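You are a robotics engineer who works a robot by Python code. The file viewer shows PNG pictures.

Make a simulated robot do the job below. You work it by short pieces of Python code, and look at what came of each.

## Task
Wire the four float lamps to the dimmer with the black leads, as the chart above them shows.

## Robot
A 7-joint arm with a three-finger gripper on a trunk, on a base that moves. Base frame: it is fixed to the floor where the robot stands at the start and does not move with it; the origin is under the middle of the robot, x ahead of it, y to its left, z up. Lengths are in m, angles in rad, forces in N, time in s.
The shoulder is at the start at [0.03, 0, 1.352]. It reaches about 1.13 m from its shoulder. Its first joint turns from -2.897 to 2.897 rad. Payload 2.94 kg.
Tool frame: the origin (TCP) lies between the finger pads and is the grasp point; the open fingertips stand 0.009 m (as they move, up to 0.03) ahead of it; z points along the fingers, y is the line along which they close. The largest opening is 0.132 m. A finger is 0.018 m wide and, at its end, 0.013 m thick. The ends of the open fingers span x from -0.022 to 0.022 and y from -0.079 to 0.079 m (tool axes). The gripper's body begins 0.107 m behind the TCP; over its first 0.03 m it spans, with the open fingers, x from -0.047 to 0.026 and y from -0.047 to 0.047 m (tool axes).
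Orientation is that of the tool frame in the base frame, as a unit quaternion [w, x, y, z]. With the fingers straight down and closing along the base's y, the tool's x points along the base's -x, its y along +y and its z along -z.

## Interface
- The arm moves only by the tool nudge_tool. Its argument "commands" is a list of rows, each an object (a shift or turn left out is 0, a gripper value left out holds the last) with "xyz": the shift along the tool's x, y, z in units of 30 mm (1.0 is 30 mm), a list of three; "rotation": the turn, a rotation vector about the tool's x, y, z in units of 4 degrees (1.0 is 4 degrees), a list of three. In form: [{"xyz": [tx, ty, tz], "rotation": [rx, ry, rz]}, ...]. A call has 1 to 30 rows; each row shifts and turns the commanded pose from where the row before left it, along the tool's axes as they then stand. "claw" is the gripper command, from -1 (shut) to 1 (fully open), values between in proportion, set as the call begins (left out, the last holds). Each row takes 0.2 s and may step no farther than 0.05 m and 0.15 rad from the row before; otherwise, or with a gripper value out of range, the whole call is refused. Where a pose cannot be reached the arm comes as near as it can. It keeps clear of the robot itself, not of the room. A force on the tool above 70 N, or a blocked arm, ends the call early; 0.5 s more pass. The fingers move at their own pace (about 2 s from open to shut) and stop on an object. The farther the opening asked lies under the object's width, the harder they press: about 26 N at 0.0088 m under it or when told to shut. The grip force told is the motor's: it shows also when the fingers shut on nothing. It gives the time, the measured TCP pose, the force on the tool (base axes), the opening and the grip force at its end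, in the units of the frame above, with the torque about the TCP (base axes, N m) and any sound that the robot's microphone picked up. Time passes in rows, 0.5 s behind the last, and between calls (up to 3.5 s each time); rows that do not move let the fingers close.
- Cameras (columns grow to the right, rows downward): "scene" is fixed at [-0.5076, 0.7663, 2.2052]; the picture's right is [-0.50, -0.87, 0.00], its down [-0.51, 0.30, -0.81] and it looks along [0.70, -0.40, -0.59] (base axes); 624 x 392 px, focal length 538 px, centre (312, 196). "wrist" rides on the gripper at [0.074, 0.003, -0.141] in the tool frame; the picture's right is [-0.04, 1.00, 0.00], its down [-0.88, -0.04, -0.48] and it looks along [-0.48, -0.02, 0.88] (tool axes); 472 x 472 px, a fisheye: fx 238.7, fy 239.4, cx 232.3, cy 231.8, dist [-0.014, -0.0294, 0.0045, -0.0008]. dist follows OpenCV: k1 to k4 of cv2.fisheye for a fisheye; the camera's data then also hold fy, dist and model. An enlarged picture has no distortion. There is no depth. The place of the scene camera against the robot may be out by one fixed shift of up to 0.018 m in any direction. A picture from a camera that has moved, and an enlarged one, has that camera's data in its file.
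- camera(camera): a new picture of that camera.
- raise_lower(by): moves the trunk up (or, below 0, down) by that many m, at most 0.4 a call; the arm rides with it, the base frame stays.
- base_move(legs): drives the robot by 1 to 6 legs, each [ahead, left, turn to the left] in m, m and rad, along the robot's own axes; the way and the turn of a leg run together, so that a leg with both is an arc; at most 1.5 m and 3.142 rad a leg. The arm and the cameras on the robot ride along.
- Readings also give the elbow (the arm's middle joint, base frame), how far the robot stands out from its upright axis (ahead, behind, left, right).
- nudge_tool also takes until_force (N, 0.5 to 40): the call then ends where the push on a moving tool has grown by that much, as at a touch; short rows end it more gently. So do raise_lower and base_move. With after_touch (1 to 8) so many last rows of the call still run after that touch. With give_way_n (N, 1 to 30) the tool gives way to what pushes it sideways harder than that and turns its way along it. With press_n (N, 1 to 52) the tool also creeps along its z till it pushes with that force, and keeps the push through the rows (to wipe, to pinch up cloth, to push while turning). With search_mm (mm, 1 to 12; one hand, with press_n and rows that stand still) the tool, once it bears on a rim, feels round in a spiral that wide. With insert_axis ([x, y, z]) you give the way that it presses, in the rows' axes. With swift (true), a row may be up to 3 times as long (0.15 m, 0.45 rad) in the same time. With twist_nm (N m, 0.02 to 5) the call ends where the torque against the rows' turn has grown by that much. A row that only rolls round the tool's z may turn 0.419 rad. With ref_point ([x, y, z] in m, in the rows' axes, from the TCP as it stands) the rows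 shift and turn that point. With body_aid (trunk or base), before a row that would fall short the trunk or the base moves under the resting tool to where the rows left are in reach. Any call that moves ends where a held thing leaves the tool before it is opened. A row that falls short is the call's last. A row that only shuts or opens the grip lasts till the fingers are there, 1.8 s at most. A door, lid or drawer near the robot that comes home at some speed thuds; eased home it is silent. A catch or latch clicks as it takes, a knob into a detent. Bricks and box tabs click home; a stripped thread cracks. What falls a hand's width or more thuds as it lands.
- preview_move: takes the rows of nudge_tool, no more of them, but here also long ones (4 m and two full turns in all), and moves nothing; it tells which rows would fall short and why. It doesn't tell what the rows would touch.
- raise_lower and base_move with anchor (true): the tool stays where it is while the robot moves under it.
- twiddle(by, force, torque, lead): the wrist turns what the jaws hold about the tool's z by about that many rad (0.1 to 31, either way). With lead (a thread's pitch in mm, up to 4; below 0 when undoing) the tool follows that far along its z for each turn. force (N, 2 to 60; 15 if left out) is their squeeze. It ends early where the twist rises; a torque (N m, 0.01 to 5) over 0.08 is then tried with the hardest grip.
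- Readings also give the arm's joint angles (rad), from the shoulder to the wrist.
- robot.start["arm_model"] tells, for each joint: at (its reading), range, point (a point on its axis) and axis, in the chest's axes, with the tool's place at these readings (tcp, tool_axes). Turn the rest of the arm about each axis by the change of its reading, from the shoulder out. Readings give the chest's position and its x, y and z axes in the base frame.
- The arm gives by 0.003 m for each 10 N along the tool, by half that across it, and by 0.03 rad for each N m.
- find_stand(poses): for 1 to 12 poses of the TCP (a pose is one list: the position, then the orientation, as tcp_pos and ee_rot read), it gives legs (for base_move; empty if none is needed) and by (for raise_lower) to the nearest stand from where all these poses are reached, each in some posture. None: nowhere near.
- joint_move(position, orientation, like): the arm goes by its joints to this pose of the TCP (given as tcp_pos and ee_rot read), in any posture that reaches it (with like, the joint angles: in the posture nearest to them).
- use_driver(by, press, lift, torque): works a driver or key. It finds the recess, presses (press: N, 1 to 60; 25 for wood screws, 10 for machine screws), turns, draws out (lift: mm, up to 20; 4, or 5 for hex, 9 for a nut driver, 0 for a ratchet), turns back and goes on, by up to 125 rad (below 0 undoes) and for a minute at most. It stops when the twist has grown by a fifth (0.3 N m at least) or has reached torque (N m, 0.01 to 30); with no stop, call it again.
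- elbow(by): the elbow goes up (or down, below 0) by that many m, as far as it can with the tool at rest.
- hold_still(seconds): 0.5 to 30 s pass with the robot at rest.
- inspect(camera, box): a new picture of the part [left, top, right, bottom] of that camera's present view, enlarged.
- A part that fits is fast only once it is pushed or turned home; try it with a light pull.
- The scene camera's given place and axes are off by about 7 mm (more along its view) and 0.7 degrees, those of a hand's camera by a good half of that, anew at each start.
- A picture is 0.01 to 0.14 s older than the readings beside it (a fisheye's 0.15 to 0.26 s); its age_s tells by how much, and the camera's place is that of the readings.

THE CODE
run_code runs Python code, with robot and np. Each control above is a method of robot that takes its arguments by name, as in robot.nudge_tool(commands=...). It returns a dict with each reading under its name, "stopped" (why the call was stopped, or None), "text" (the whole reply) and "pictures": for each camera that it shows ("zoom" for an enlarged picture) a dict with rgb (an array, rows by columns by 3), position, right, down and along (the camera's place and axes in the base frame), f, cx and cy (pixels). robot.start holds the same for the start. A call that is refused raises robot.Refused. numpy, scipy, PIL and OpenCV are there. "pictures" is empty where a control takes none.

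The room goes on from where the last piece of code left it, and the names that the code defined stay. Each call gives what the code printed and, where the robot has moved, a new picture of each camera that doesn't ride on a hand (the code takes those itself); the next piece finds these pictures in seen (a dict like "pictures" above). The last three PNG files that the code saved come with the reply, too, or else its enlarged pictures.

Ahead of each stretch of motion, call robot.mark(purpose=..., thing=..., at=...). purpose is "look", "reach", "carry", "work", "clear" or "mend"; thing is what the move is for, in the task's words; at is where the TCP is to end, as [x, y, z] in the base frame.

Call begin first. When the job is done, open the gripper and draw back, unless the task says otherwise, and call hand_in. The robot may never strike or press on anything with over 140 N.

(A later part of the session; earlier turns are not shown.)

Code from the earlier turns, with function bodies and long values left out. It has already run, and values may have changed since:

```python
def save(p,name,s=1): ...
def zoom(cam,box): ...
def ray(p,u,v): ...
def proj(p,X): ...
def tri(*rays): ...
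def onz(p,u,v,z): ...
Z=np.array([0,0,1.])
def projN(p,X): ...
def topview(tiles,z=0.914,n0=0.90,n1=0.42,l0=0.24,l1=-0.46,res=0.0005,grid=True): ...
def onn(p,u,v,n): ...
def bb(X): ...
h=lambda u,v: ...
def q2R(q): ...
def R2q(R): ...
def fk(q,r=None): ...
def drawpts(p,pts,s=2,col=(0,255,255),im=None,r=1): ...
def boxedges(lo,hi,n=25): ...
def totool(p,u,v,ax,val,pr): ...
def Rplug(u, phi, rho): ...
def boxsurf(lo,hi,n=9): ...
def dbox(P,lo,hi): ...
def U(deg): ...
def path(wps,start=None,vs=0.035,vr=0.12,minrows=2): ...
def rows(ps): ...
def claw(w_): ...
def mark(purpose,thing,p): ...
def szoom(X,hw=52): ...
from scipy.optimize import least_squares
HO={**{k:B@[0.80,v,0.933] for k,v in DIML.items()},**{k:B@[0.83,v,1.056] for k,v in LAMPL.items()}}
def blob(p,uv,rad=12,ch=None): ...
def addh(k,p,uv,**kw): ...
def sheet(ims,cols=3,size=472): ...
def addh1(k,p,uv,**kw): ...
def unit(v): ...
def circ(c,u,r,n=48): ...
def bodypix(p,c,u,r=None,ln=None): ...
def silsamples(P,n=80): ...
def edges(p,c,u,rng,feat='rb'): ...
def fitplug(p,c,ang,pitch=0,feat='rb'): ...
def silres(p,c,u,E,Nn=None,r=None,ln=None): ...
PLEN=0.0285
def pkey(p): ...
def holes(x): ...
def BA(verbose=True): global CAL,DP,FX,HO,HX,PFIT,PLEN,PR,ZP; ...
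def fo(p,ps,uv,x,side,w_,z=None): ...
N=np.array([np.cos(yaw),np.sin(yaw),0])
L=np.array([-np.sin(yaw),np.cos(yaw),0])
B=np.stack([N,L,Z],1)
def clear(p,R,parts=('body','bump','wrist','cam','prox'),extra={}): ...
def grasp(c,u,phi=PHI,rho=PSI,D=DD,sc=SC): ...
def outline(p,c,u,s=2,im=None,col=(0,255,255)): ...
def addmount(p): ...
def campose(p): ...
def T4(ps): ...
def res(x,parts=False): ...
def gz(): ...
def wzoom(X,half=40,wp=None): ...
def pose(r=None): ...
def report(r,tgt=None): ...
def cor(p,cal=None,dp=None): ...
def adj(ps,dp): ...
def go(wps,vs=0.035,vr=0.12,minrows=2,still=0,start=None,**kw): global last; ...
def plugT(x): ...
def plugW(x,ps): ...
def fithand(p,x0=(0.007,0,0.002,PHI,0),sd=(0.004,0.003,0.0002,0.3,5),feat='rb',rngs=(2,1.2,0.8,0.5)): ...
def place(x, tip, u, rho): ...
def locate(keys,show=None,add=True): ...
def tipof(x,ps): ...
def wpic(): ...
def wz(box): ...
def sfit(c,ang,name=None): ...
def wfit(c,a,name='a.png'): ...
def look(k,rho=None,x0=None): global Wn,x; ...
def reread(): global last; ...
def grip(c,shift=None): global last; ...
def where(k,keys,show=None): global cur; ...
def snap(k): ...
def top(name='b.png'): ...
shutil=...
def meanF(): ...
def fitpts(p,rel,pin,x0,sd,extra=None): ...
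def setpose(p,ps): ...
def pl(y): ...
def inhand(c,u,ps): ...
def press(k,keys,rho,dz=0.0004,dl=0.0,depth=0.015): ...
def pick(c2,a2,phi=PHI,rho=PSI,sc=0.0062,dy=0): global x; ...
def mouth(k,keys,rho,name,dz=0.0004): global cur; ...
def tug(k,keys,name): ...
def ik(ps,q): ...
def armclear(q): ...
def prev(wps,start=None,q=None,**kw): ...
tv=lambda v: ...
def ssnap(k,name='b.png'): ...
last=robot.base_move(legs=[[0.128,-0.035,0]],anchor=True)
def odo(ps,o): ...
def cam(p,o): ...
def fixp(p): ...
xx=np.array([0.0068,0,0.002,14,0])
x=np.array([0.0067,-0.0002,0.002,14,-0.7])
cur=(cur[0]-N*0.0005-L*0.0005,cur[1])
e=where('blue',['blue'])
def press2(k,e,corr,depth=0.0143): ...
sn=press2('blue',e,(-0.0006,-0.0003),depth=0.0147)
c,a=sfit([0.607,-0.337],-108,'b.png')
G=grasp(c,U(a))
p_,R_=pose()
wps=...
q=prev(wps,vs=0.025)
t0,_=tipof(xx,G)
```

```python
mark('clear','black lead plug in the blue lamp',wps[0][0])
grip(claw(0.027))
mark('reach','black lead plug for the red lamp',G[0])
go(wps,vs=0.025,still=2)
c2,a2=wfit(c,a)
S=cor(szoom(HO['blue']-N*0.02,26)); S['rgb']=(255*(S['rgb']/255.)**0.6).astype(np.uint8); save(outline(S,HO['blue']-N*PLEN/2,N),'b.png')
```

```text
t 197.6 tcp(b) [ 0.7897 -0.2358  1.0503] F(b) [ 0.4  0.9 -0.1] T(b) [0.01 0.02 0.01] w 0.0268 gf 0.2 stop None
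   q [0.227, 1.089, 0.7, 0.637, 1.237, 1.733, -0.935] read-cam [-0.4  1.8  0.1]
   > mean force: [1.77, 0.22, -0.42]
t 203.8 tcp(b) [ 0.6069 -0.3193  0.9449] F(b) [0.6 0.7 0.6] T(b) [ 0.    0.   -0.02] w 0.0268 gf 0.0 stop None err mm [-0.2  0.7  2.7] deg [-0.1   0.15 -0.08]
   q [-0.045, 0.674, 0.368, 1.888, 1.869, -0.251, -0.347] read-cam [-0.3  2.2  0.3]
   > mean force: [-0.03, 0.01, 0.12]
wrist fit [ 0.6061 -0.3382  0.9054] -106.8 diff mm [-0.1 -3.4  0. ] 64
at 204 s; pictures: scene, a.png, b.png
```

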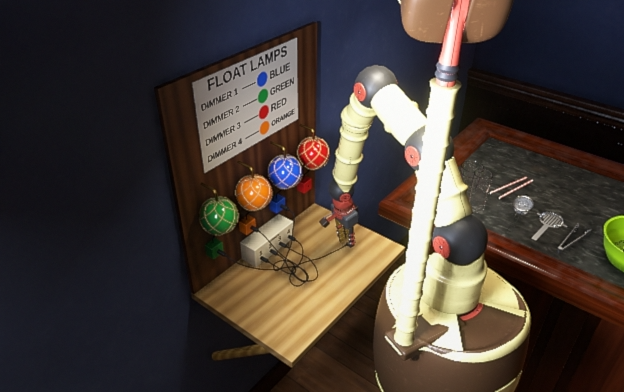

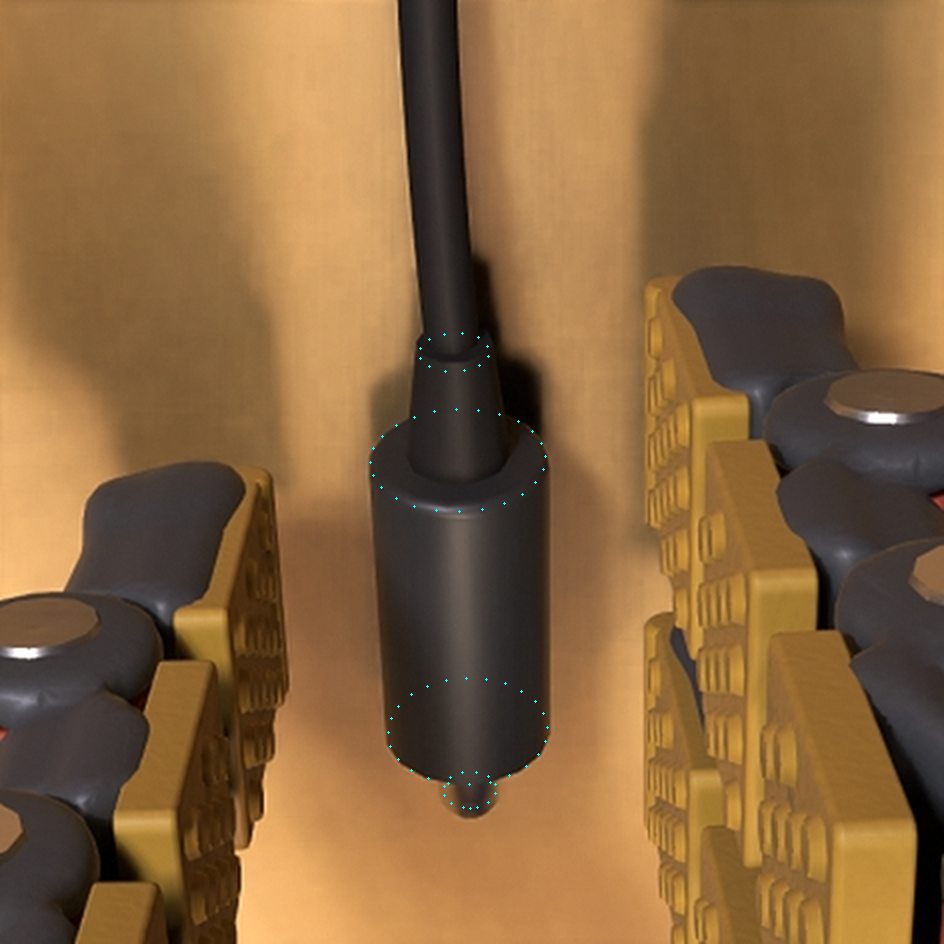

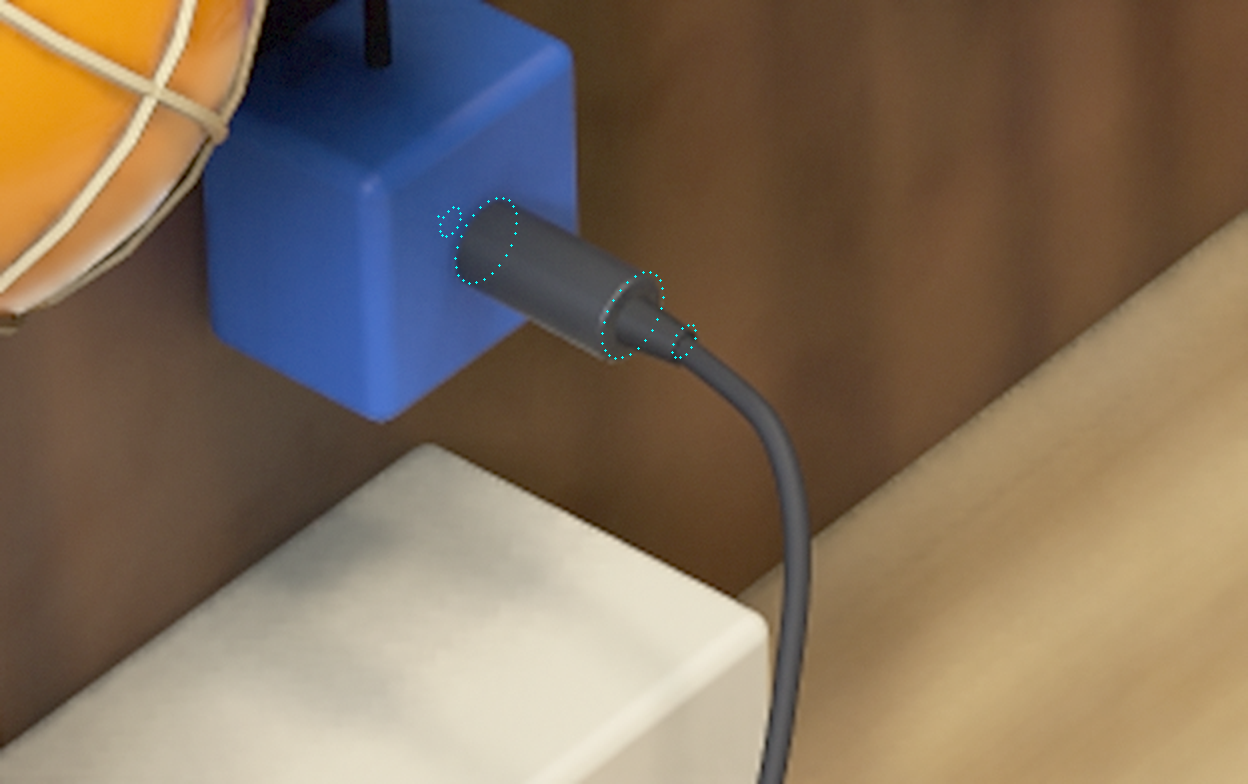

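```python
pick(0.7*c2+0.3*c,a2)
```

```text
t 205.8 tcp(b) [ 0.6069 -0.3242  0.9331] F(b) [-1.4 -0.8  3.7] T(b) [0.01 0.07 0.03] w 0.0268 gf 0.0 stop None err mm [ 0.  -0.8 -0.5] deg [-0.17  0.33 -0.07]
   q [-0.038, 0.698, 0.379, 1.861, 1.855, -0.255, -0.332] read-cam [-0.5  2.2  0.1]
   > mean force: [0.02, -0.98, 3.34]
height over G mm 0.8382511757599742
in hand s,y,D mm [ 5.09 -0.59  1.36] pitch,yaw [14.   0.1] inl 39 67
t 207.3 tcp(b) [ 0.6073 -0.323   0.9309] F(b) [ 0.5 -0.8  1.8] T(b) [-0.09 -0.01  0.01] w 0.0139 gf 25.8 stop None
   q [-0.038, 0.691, 0.393, 1.855, 1.838, -0.248, -0.314] read-cam [-0.2  2.1  0.2]
   > mean force: [-0.13, -1.56, 3.17]
height over G mm -1.3174539820759446
in hand s,y,D mm [ 7.01 -0.21  1.79] pitch,yaw [13.9 -0.5] inl 46 58
at 207 s; pictures: scene, b.png, a.png
```

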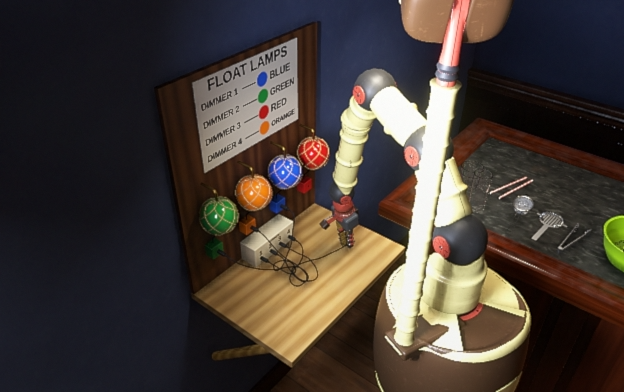

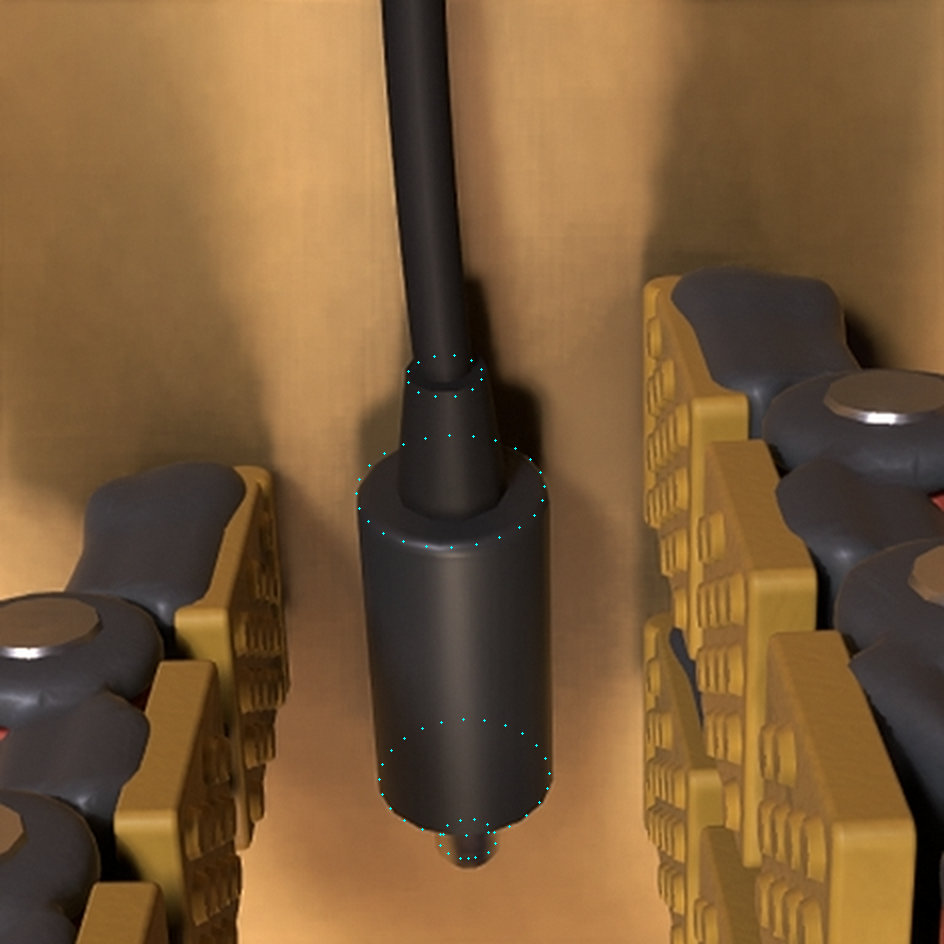

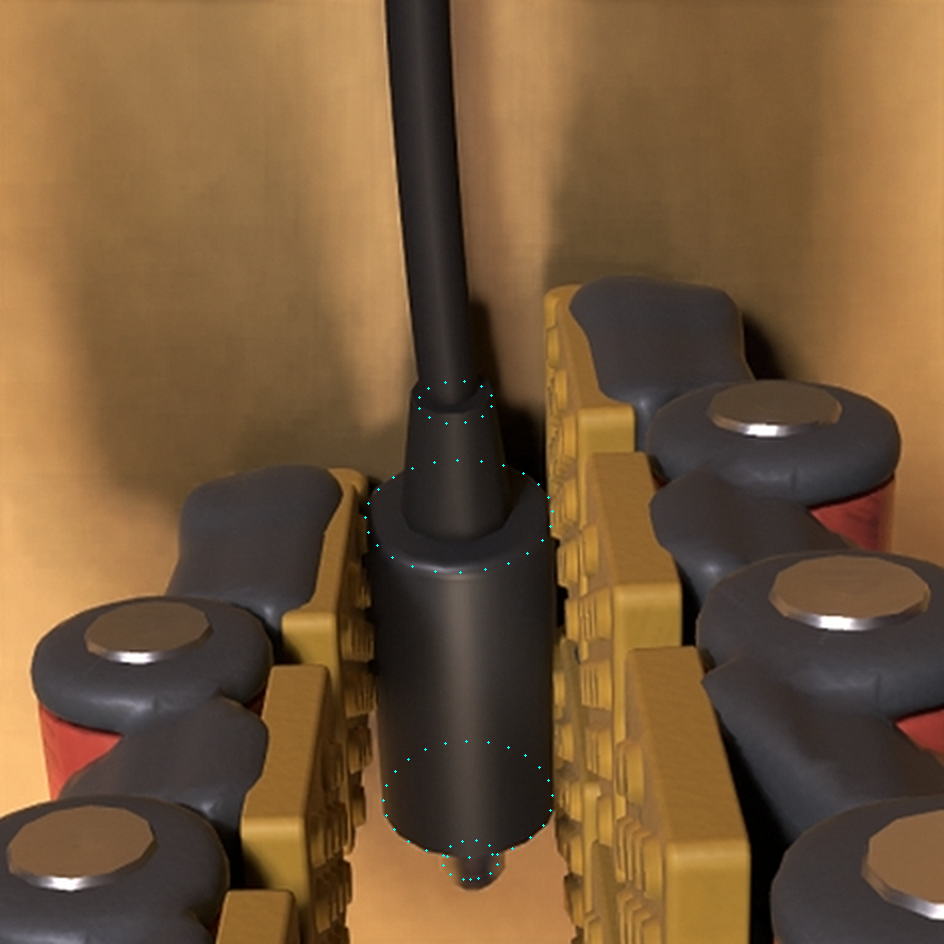

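```python
ODO=np.array([-0.0001,-0.0013,0.002])
x=np.array([0.0066,-0.0002,0.0022,14,-0.5]); t0,_=tipof(x,pose()); rho=56
wps=[place(x,t0+Z*0.02+N*0.002,U(a+3),8),place(x,B@[0.675,-0.35,0.99],U(-52),24),place(x,B@[0.745,-0.357,1.04],U(-6),rho-6),place(x,HO['red']-N*0.04,N,rho),place(x,HO['red']-N*0.011+Z*0.002,N,rho)]
prev(wps,vs=0.02)
mark('carry','black lead plug to the red lamp',wps[-1][0])
go(wps,vs=0.02,still=3)
look('red')
S=cor(szoom(B@[0.72,-0.17,0.97],65)); S['rgb']=(255*(S['rgb']/255.)**0.7).astype(np.uint8); save(S,'c.png',2)
```

```text
22 rows; clearance (0.028, 'prox/sred') forearm 0.106 q end [ 0.36  0.96  0.84  0.33  0.87  1.59 -0.86] max dq 0.19
every row is in reach
t 213.1 tcp(b) [ 0.7684 -0.3806  1.0639] F(b) [-0.3  1.1 -0.7] T(b) [-0.    0.02 -0.02] w 0.0139 gf 25.9 stop None err mm [-4.1  1.4 -0.2] deg [0.06 0.09 0.09]
   q [0.356, 0.901, 0.817, 0.454, 0.867, 1.557, -0.899] read-cam [-0.5  1.3  0.4]
   > mean force: [-0.36, 0.85, -0.7]
in hand s,y,D mm [ 6.46 -0.22  2.17] pitch,yaw [14.  -1.1] inl 44 53
at 213 s; pictures: scene, a.png, b.png, c.png
```

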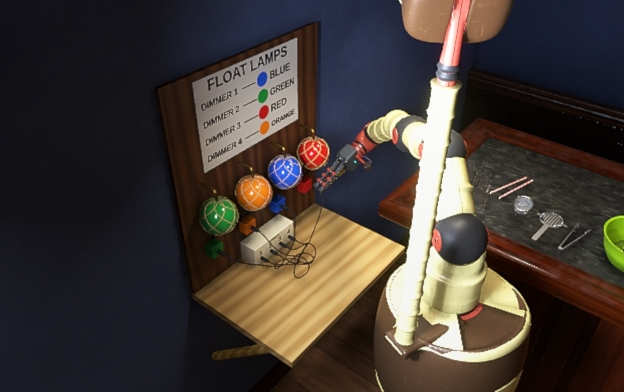

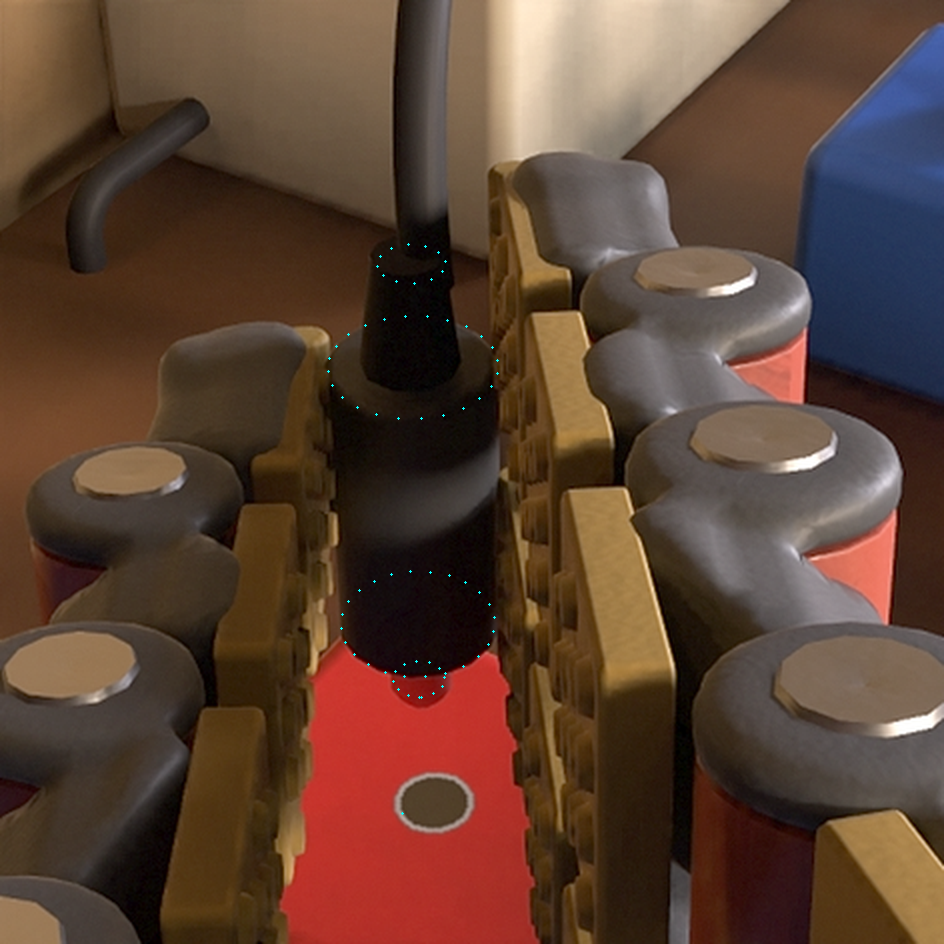

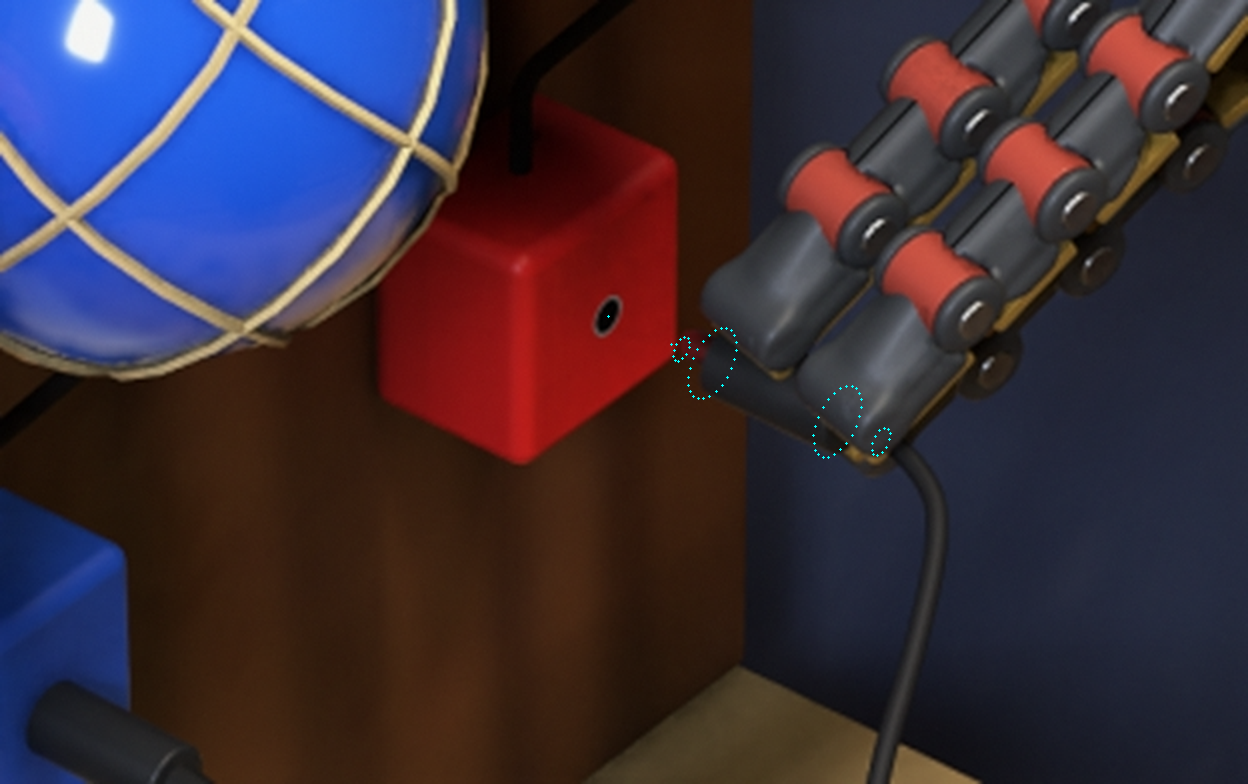

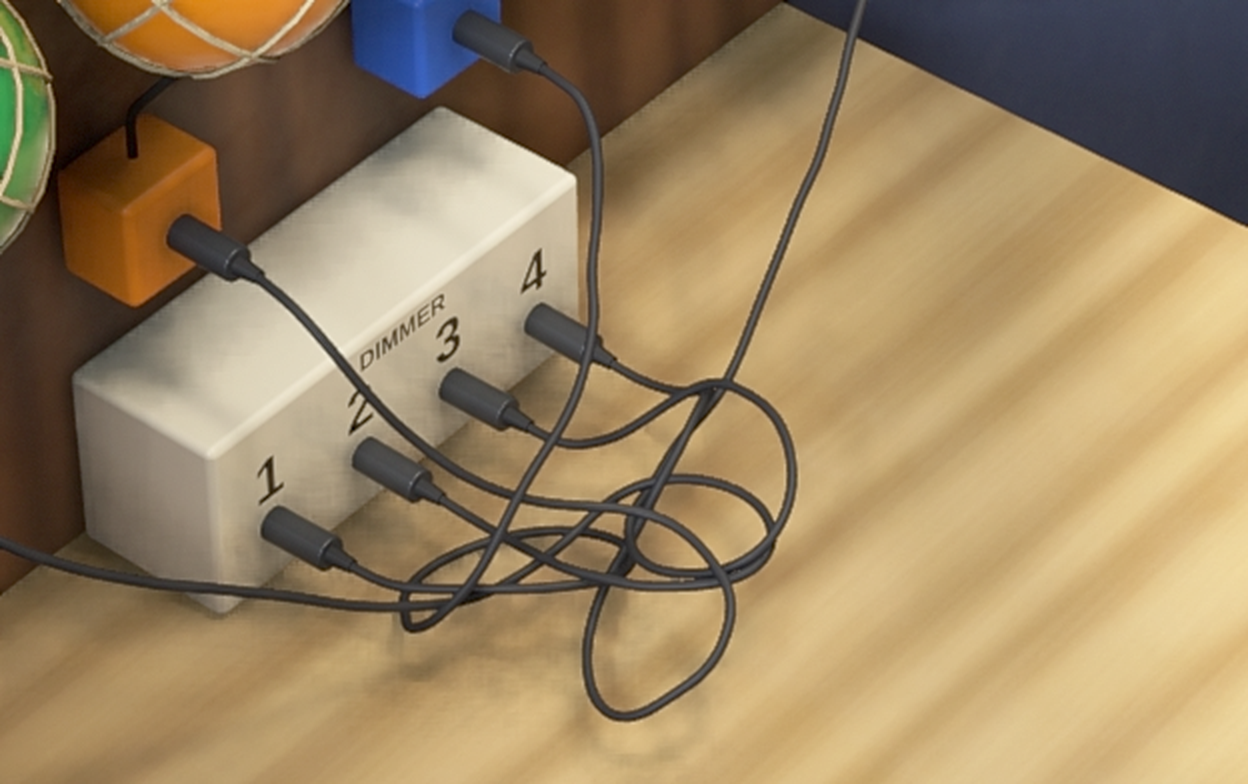

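```python
ODO=np.array([-0.0004,-0.0038,0.002])
e=mouth('red',['red'],rho,'black lead plug into the red lamp',dz=0.0008); ssnap('red')
```

```text
locate ['red'] dp mm [-0.27 -0.61 -1.44] [-0.0004  0.0004 -0.0002] res [-0.4 -0.1]
tip-hole mm [-15.84  -1.82   0.03] [ 0.9999 -0.0046 -0.0115]
t 215.1 tcp(b) [ 0.7829 -0.3809  1.0643] F(b) [-0.6  0.6 -0.5] T(b) [-0.01  0.01  0.03] w 0.0139 gf 26.0 stop None err mm [3.3 1.1 1.4] deg [ 0.07  0.05 -0.2 ]
   q [0.344, 0.935, 0.785, 0.431, 0.881, 1.557, -0.888] read-cam [-0.1  3.9  0.2]
   > mean force: [-0.19, 0.43, -0.88]
locate [] dp mm [0. 0. 0.] [0. 0. 0.] res []
tip-hole mm [-0.62  0.97  2.21] [ 1.     -0.0035 -0.0009]
at 215 s; pictures: scene, c.png, a.png, b.png
```

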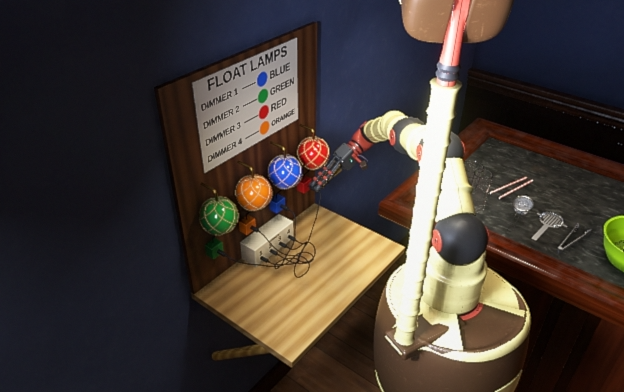

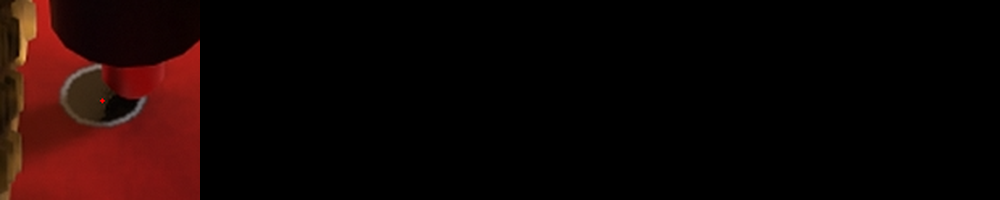

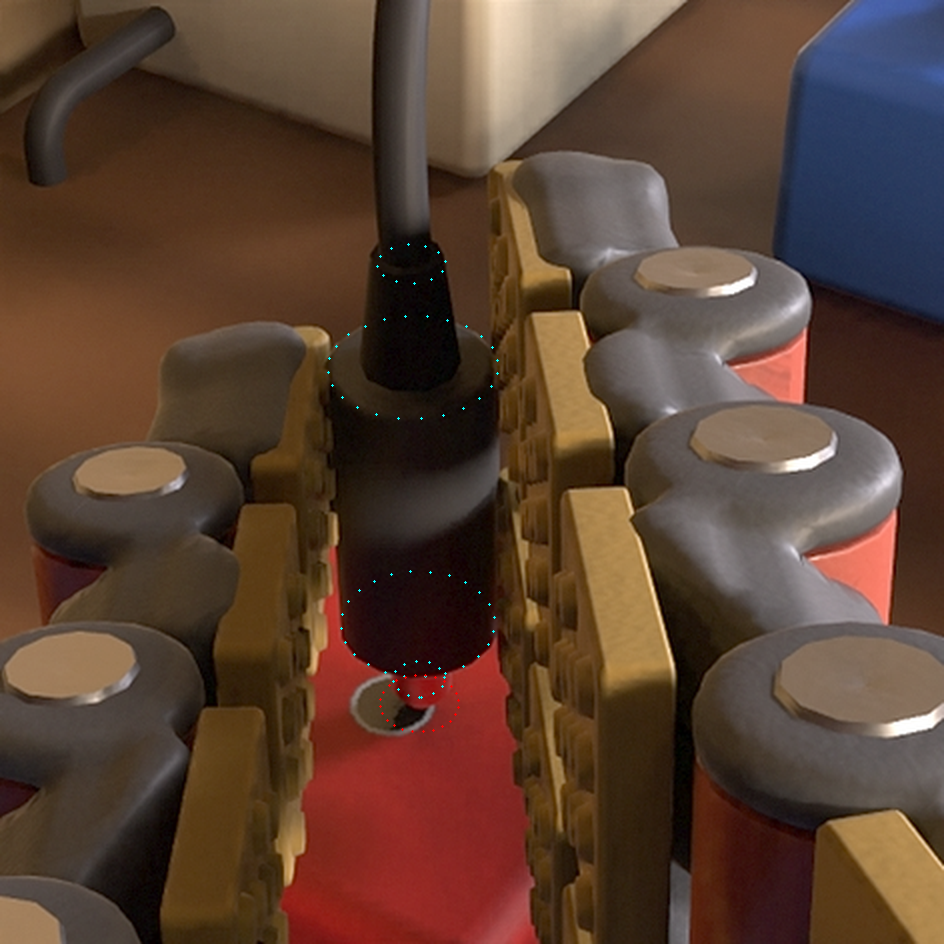

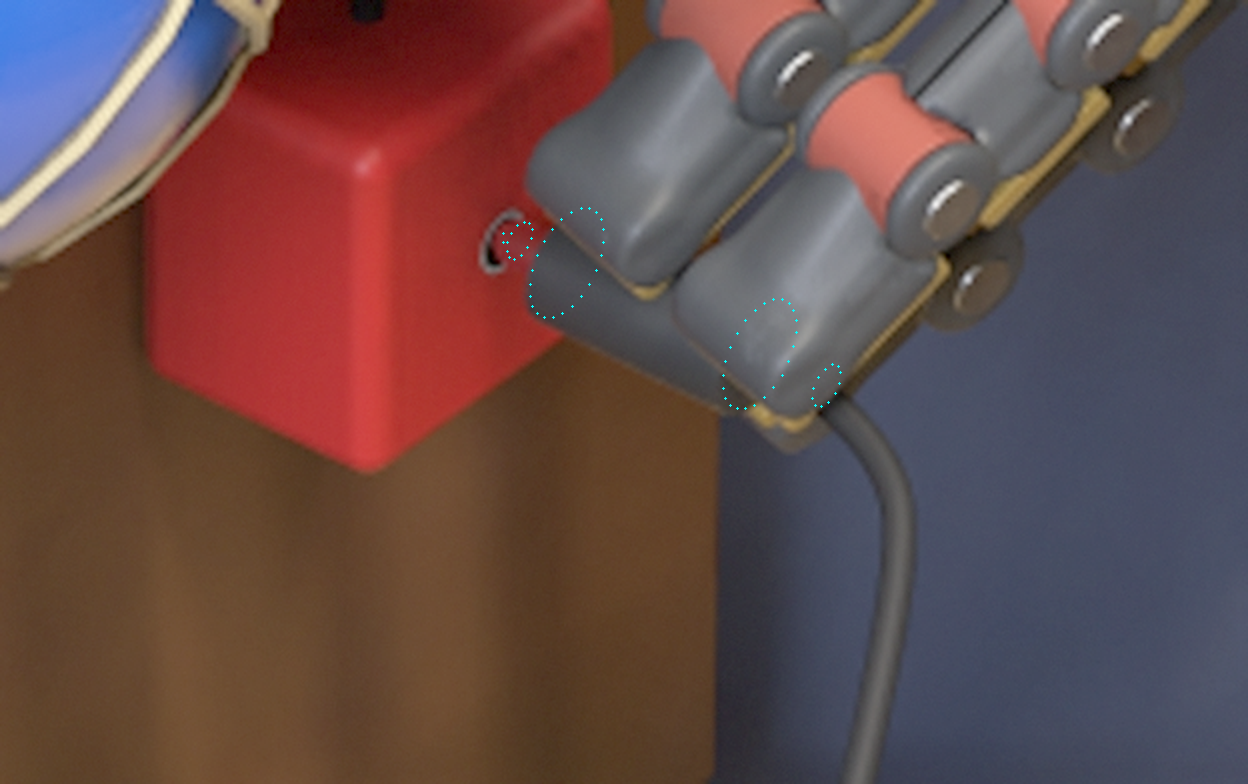

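```python
p_,R_=cur
go([(p_-R_[:,1]*0.0019-N*0.0004,R_)],start=cur,vs=0.001,until_force=6,still=3)
e=where('red',[]); snap('red'); ssnap('red')
```

```text
t 216.7 tcp(b) [ 0.7823 -0.3821  1.0624] F(b) [ 0.7 -0.3 -0.5] T(b) [-0.02 -0.    0.  ] w 0.0139 gf 25.7 stop None err mm [-0.2 -0.1 -0.3] deg [ 0.03 -0.05  0.42]
   q [0.344, 0.944, 0.78, 0.428, 0.876, 1.564, -0.89] read-cam [0.  3.7 0.3]
   > mean force: [-0.54, 0.3, -0.18]
locate [] dp mm [0. 0. 0.] [0. 0. 0.] res []
tip-hole mm [-1.36  0.11  0.37] [ 1.      0.0038 -0.0001]
at 217 s; pictures: scene, a.png, b.png
```

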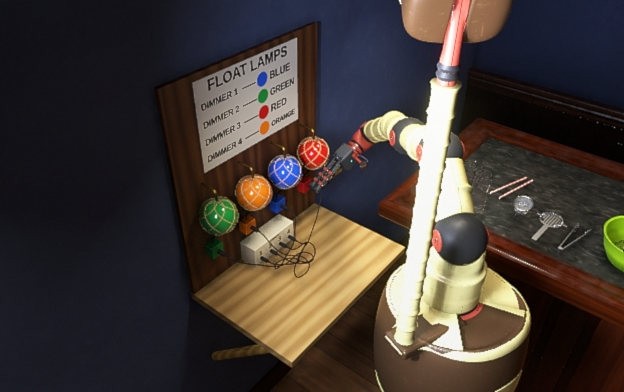

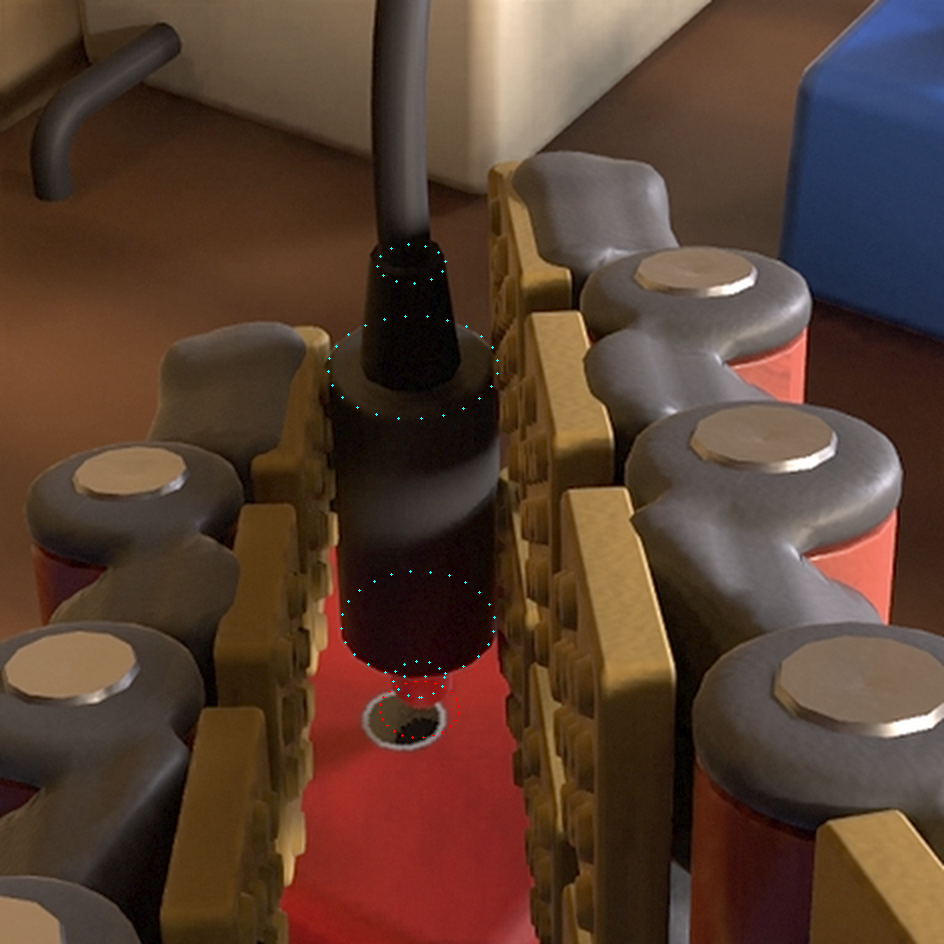

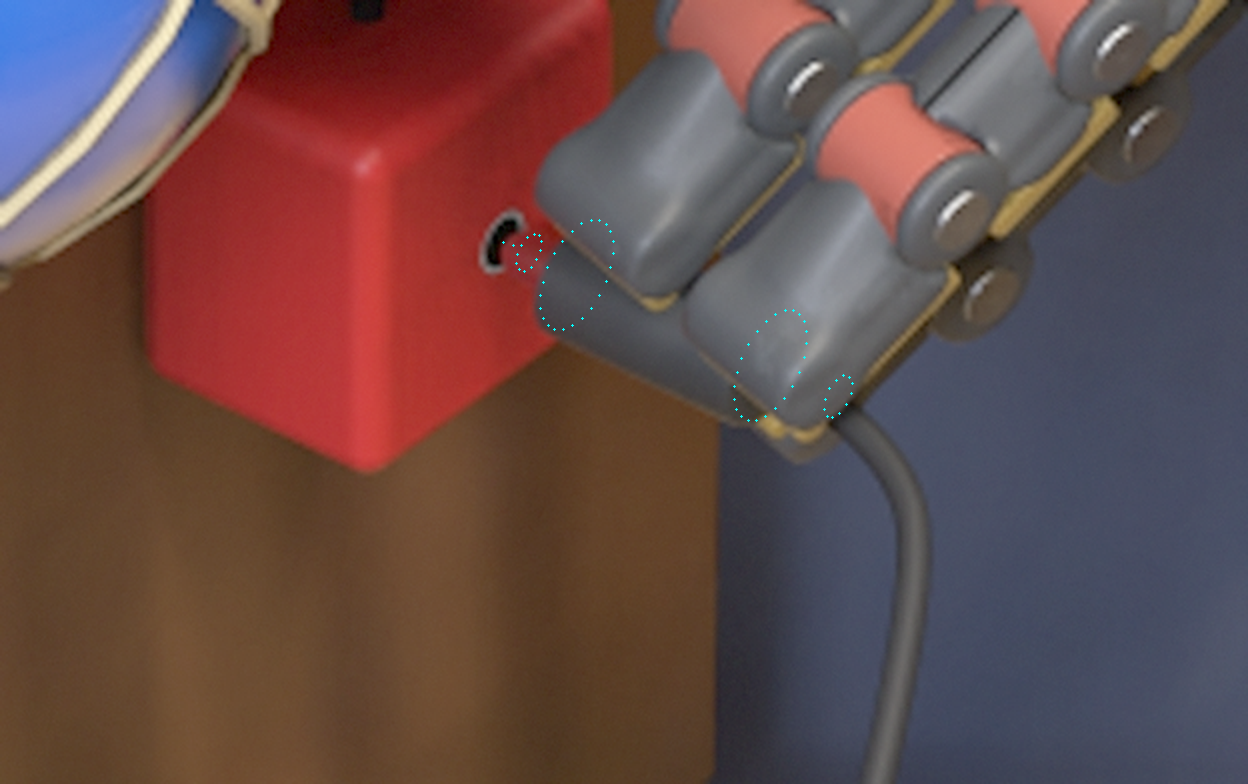

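```python
Wn=wz([190,170,290,270]); S=cor(szoom(HO['red']-N*0.012,18)); cc,_=plugW(x,cur)
f=lambda d:np.r_[(proj(cor(setpose(Wn,(cur[0]+d,cur[1]))),HO['red'])-h(404,720))/0.7,(proj(S,cc+d)-proj(S,cc)-[-1.2,2.3])/1.5,d/0.0012]
d=least_squares(f,np.zeros(3),x_scale=.001).x; cur=(cur[0]+d,cur[1]); e=bb(tipof(x,cur)[0]-HO['red']); print(bb(d)*1000,e*1000)
p_,R_=cur; dd=-(L*e[1]+Z*e[2])*0.85
go([(p_+dd+N*0.0004,R_),(p_+dd+N*(0.002-e[0]),R_),(p_+dd+N*(0.0145-e[0]),R_)],start=cur,vs=0.0015,until_force=18,still=2)
sn='snap' in last['text']; where('red',[]); print('snap',sn,meanF()); snap('red'); ssnap('red')
```

```text
[-0.6762  1.2794  0.3597] [-2.036   1.3901  0.7322]
t 220.5 tcp(b) [ 0.7931 -0.3827  1.0614] F(b) [-4.9 -1.6  1.2] T(b) [ 0.02 -0.05  0.06] w 0.0139 gf 26.0 stop stopped in row 16: the force on the tool changed by as much as was asked; the commanded pose now lies on the row's line, as far along as the tool got err mm [-5.1 -0.8 -0.7] deg [0.22 0.28 0.85]
   q [0.333, 1.011, 0.716, 0.393, 0.874, 1.59, -0.862] read-cam [-0.1  3.8 -0.1]
   > mean force: [-16.84, -5.25, 1.48]
   > heard: snap
   > stopped in row 16: the force on the tool changed by as much as was asked; the commanded pose now lies on the row's line, as far along as the tool got
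locate [] dp mm [0. 0. 0.] [0. 0. 0.] res []
tip-hole mm [ 8.98  0.06 -0.68] [ 0.9998  0.0187 -0.0049]
snap True [-4.9264 -1.6187  1.2   ]
at 220 s; pictures: scene, a.png, b.png
```

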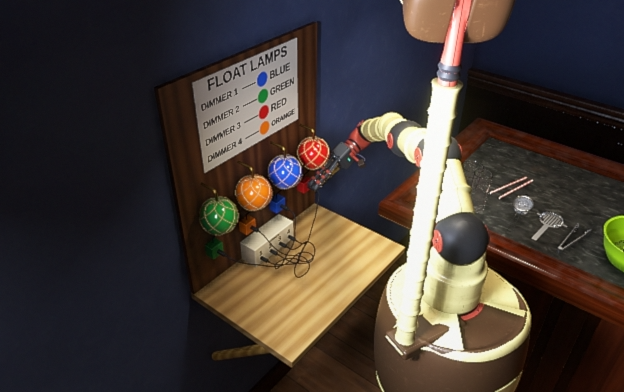

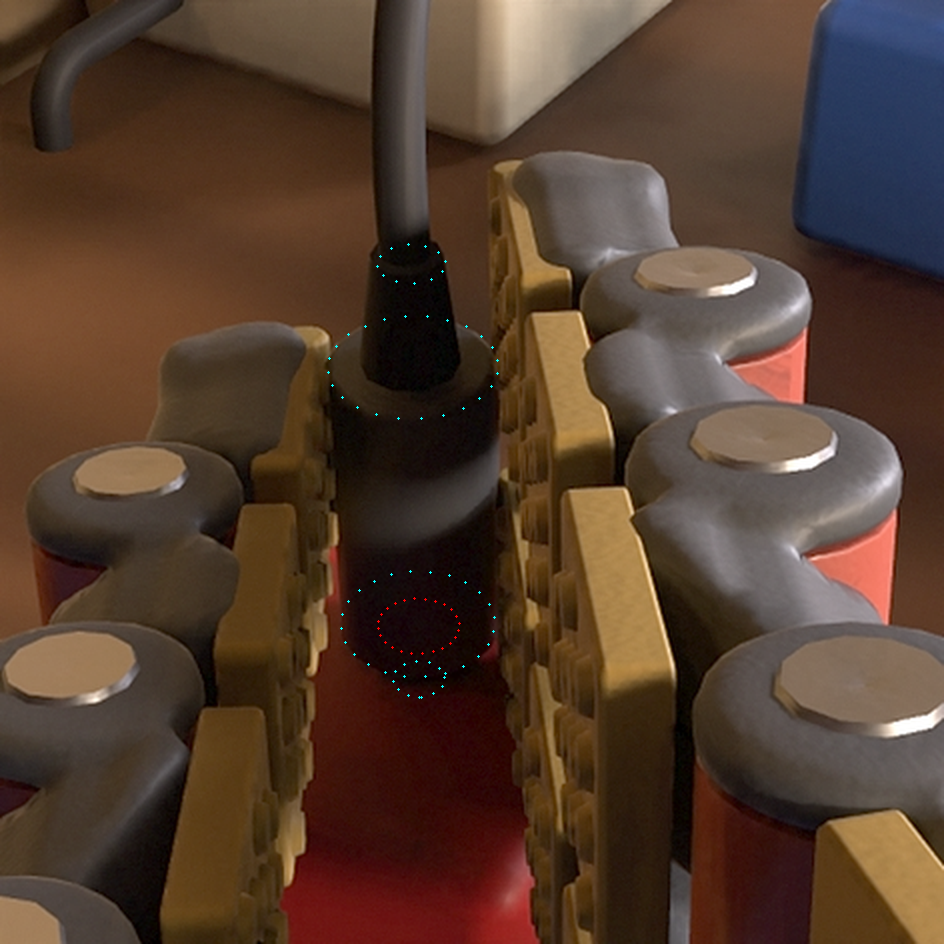

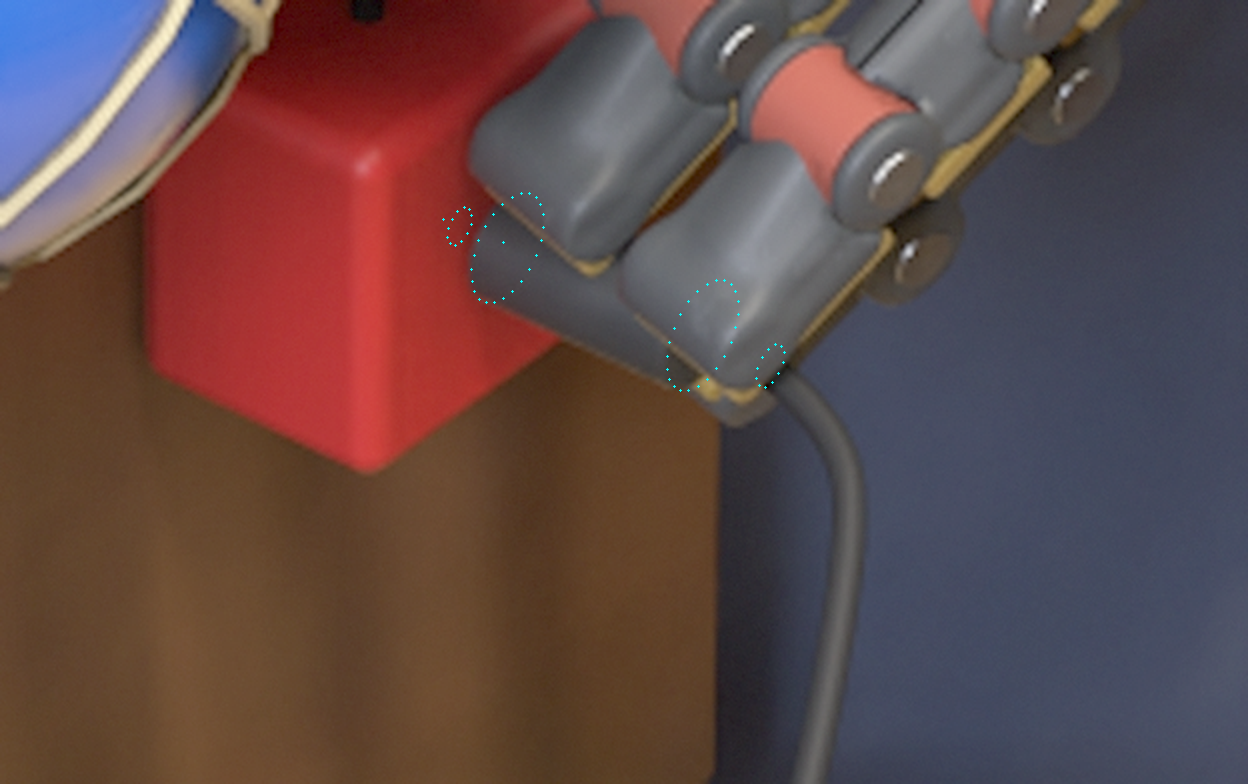

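```python
p_,R_=cur; mark('work','light pull on the plug in the red lamp',p_-N*0.001)
go([(p_-N*0.0026,R_)],start=cur,vs=0.0015,until_force=11,still=2); e=where('red',[]); print('pull',meanF())
if e[0]>0.007 and 'pop' not in last['text']:
    end=(B@[0.59,-0.40,1.15],Rplug(U(12),14,25))
    mark('clear','black lead plug in the red lamp',end[0])
    grip(claw(0.03))
    p_,R_=pose(); wps=[(p_-R_[:,2]*0.025-N*0.008,R_),(B@[0.72,-0.41,1.095],Rplug(U(2),14,50)),end]
    prev(wps,vs=0.025)
    go(wps[:2],vs=0.025)
    go(wps[2:],vs=0.025,claw=1.0,still=2)
    def g7(S): S['rgb']=(255*(S['rgb']/255.)**0.7).astype(np.uint8); return S
    ims=[]
    for k in HO:
        S=g7(cor(szoom(HO[k]-N*0.018,17))); ims.append(outline(S,HO[k]-N*PLEN/2,N)[80:700,300:950])
    save(sheet(ims,4,400),'a.png')
    save(g7(cor(szoom(B@[0.76,-0.13,0.99],75))),'b.png',2); save(wpic(),'c.png',2)
```

```text
t 221.8 tcp(b) [ 0.7929 -0.3825  1.0612] F(b) [ 3.3 -0.9 -2.4] T(b) [-0.01 -0.05 -0.1 ] w 0.0139 gf 26.0 stop None err mm [ 2.4  0.2 -0.3] deg [-0.15 -0.07 -0.46]
   q [0.335, 0.99, 0.733, 0.405, 0.876, 1.58, -0.871] read-cam [-0.1  3.8  0.1]
   > mean force: [3.52, 0.38, -1.22]
locate [] dp mm [0. 0. 0.] [0. 0. 0.] res []
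tip-hole mm [ 8.98 -0.07 -0.98] [ 0.9999  0.0107 -0.0037]
pull [ 3.417  -0.9266 -1.22  ]
t 222.8 tcp(b) [ 0.7907 -0.3842  1.0595] F(b) [-0.2 -0.1 -0.4] T(b) [-0.01  0.01 -0.03] w 0.0295 gf 0.0 stop None
   q [0.337, 0.995, 0.731, 0.403, 0.876, 1.581, -0.871] read-cam [-0.2  3.5 -0. ]
   > mean force: [1.49, 0.43, -0.19]
12 rows; clearance (0.032, 'prox/sred') forearm 0.124 q end [ 0.44  0.04  1.25  0.9   0.47  1.23 -1.19] max dq 0.12
every row is in reach
t 224.6 tcp(b) [ 0.7219 -0.4099  1.0958] F(b) [-0.1  0.5  0.2] T(b) [0.   0.03 0.02] w 0.0295 gf 0.2 stop None err mm [1.9 0.1 0.8] deg [-0.08  0.09  0.21]
   q [0.403, 0.714, 0.892, 0.56, 0.757, 1.524, -0.96] read-cam [ 0.1  3.6 -0. ]
t 226.6 tcp(b) [ 0.5877 -0.4002  1.1508] F(b) [-0.4  0.1  0.1] T(b) [ 0.01 -0.01 -0.02] w 0.1320 gf 0.1 stop None err mm [-2.3 -0.2  0.8] deg [-0.17  0.02 -0.16]
   q [0.433, 0.017, 1.241, 0.941, 0.466, 1.218, -1.182] read-cam [-0.5  4.2 -0. ]
   > mean force: [-0.68, -0.55, -0.32]
at 227 s; pictures: scene, a.png, b.png, c.png
```

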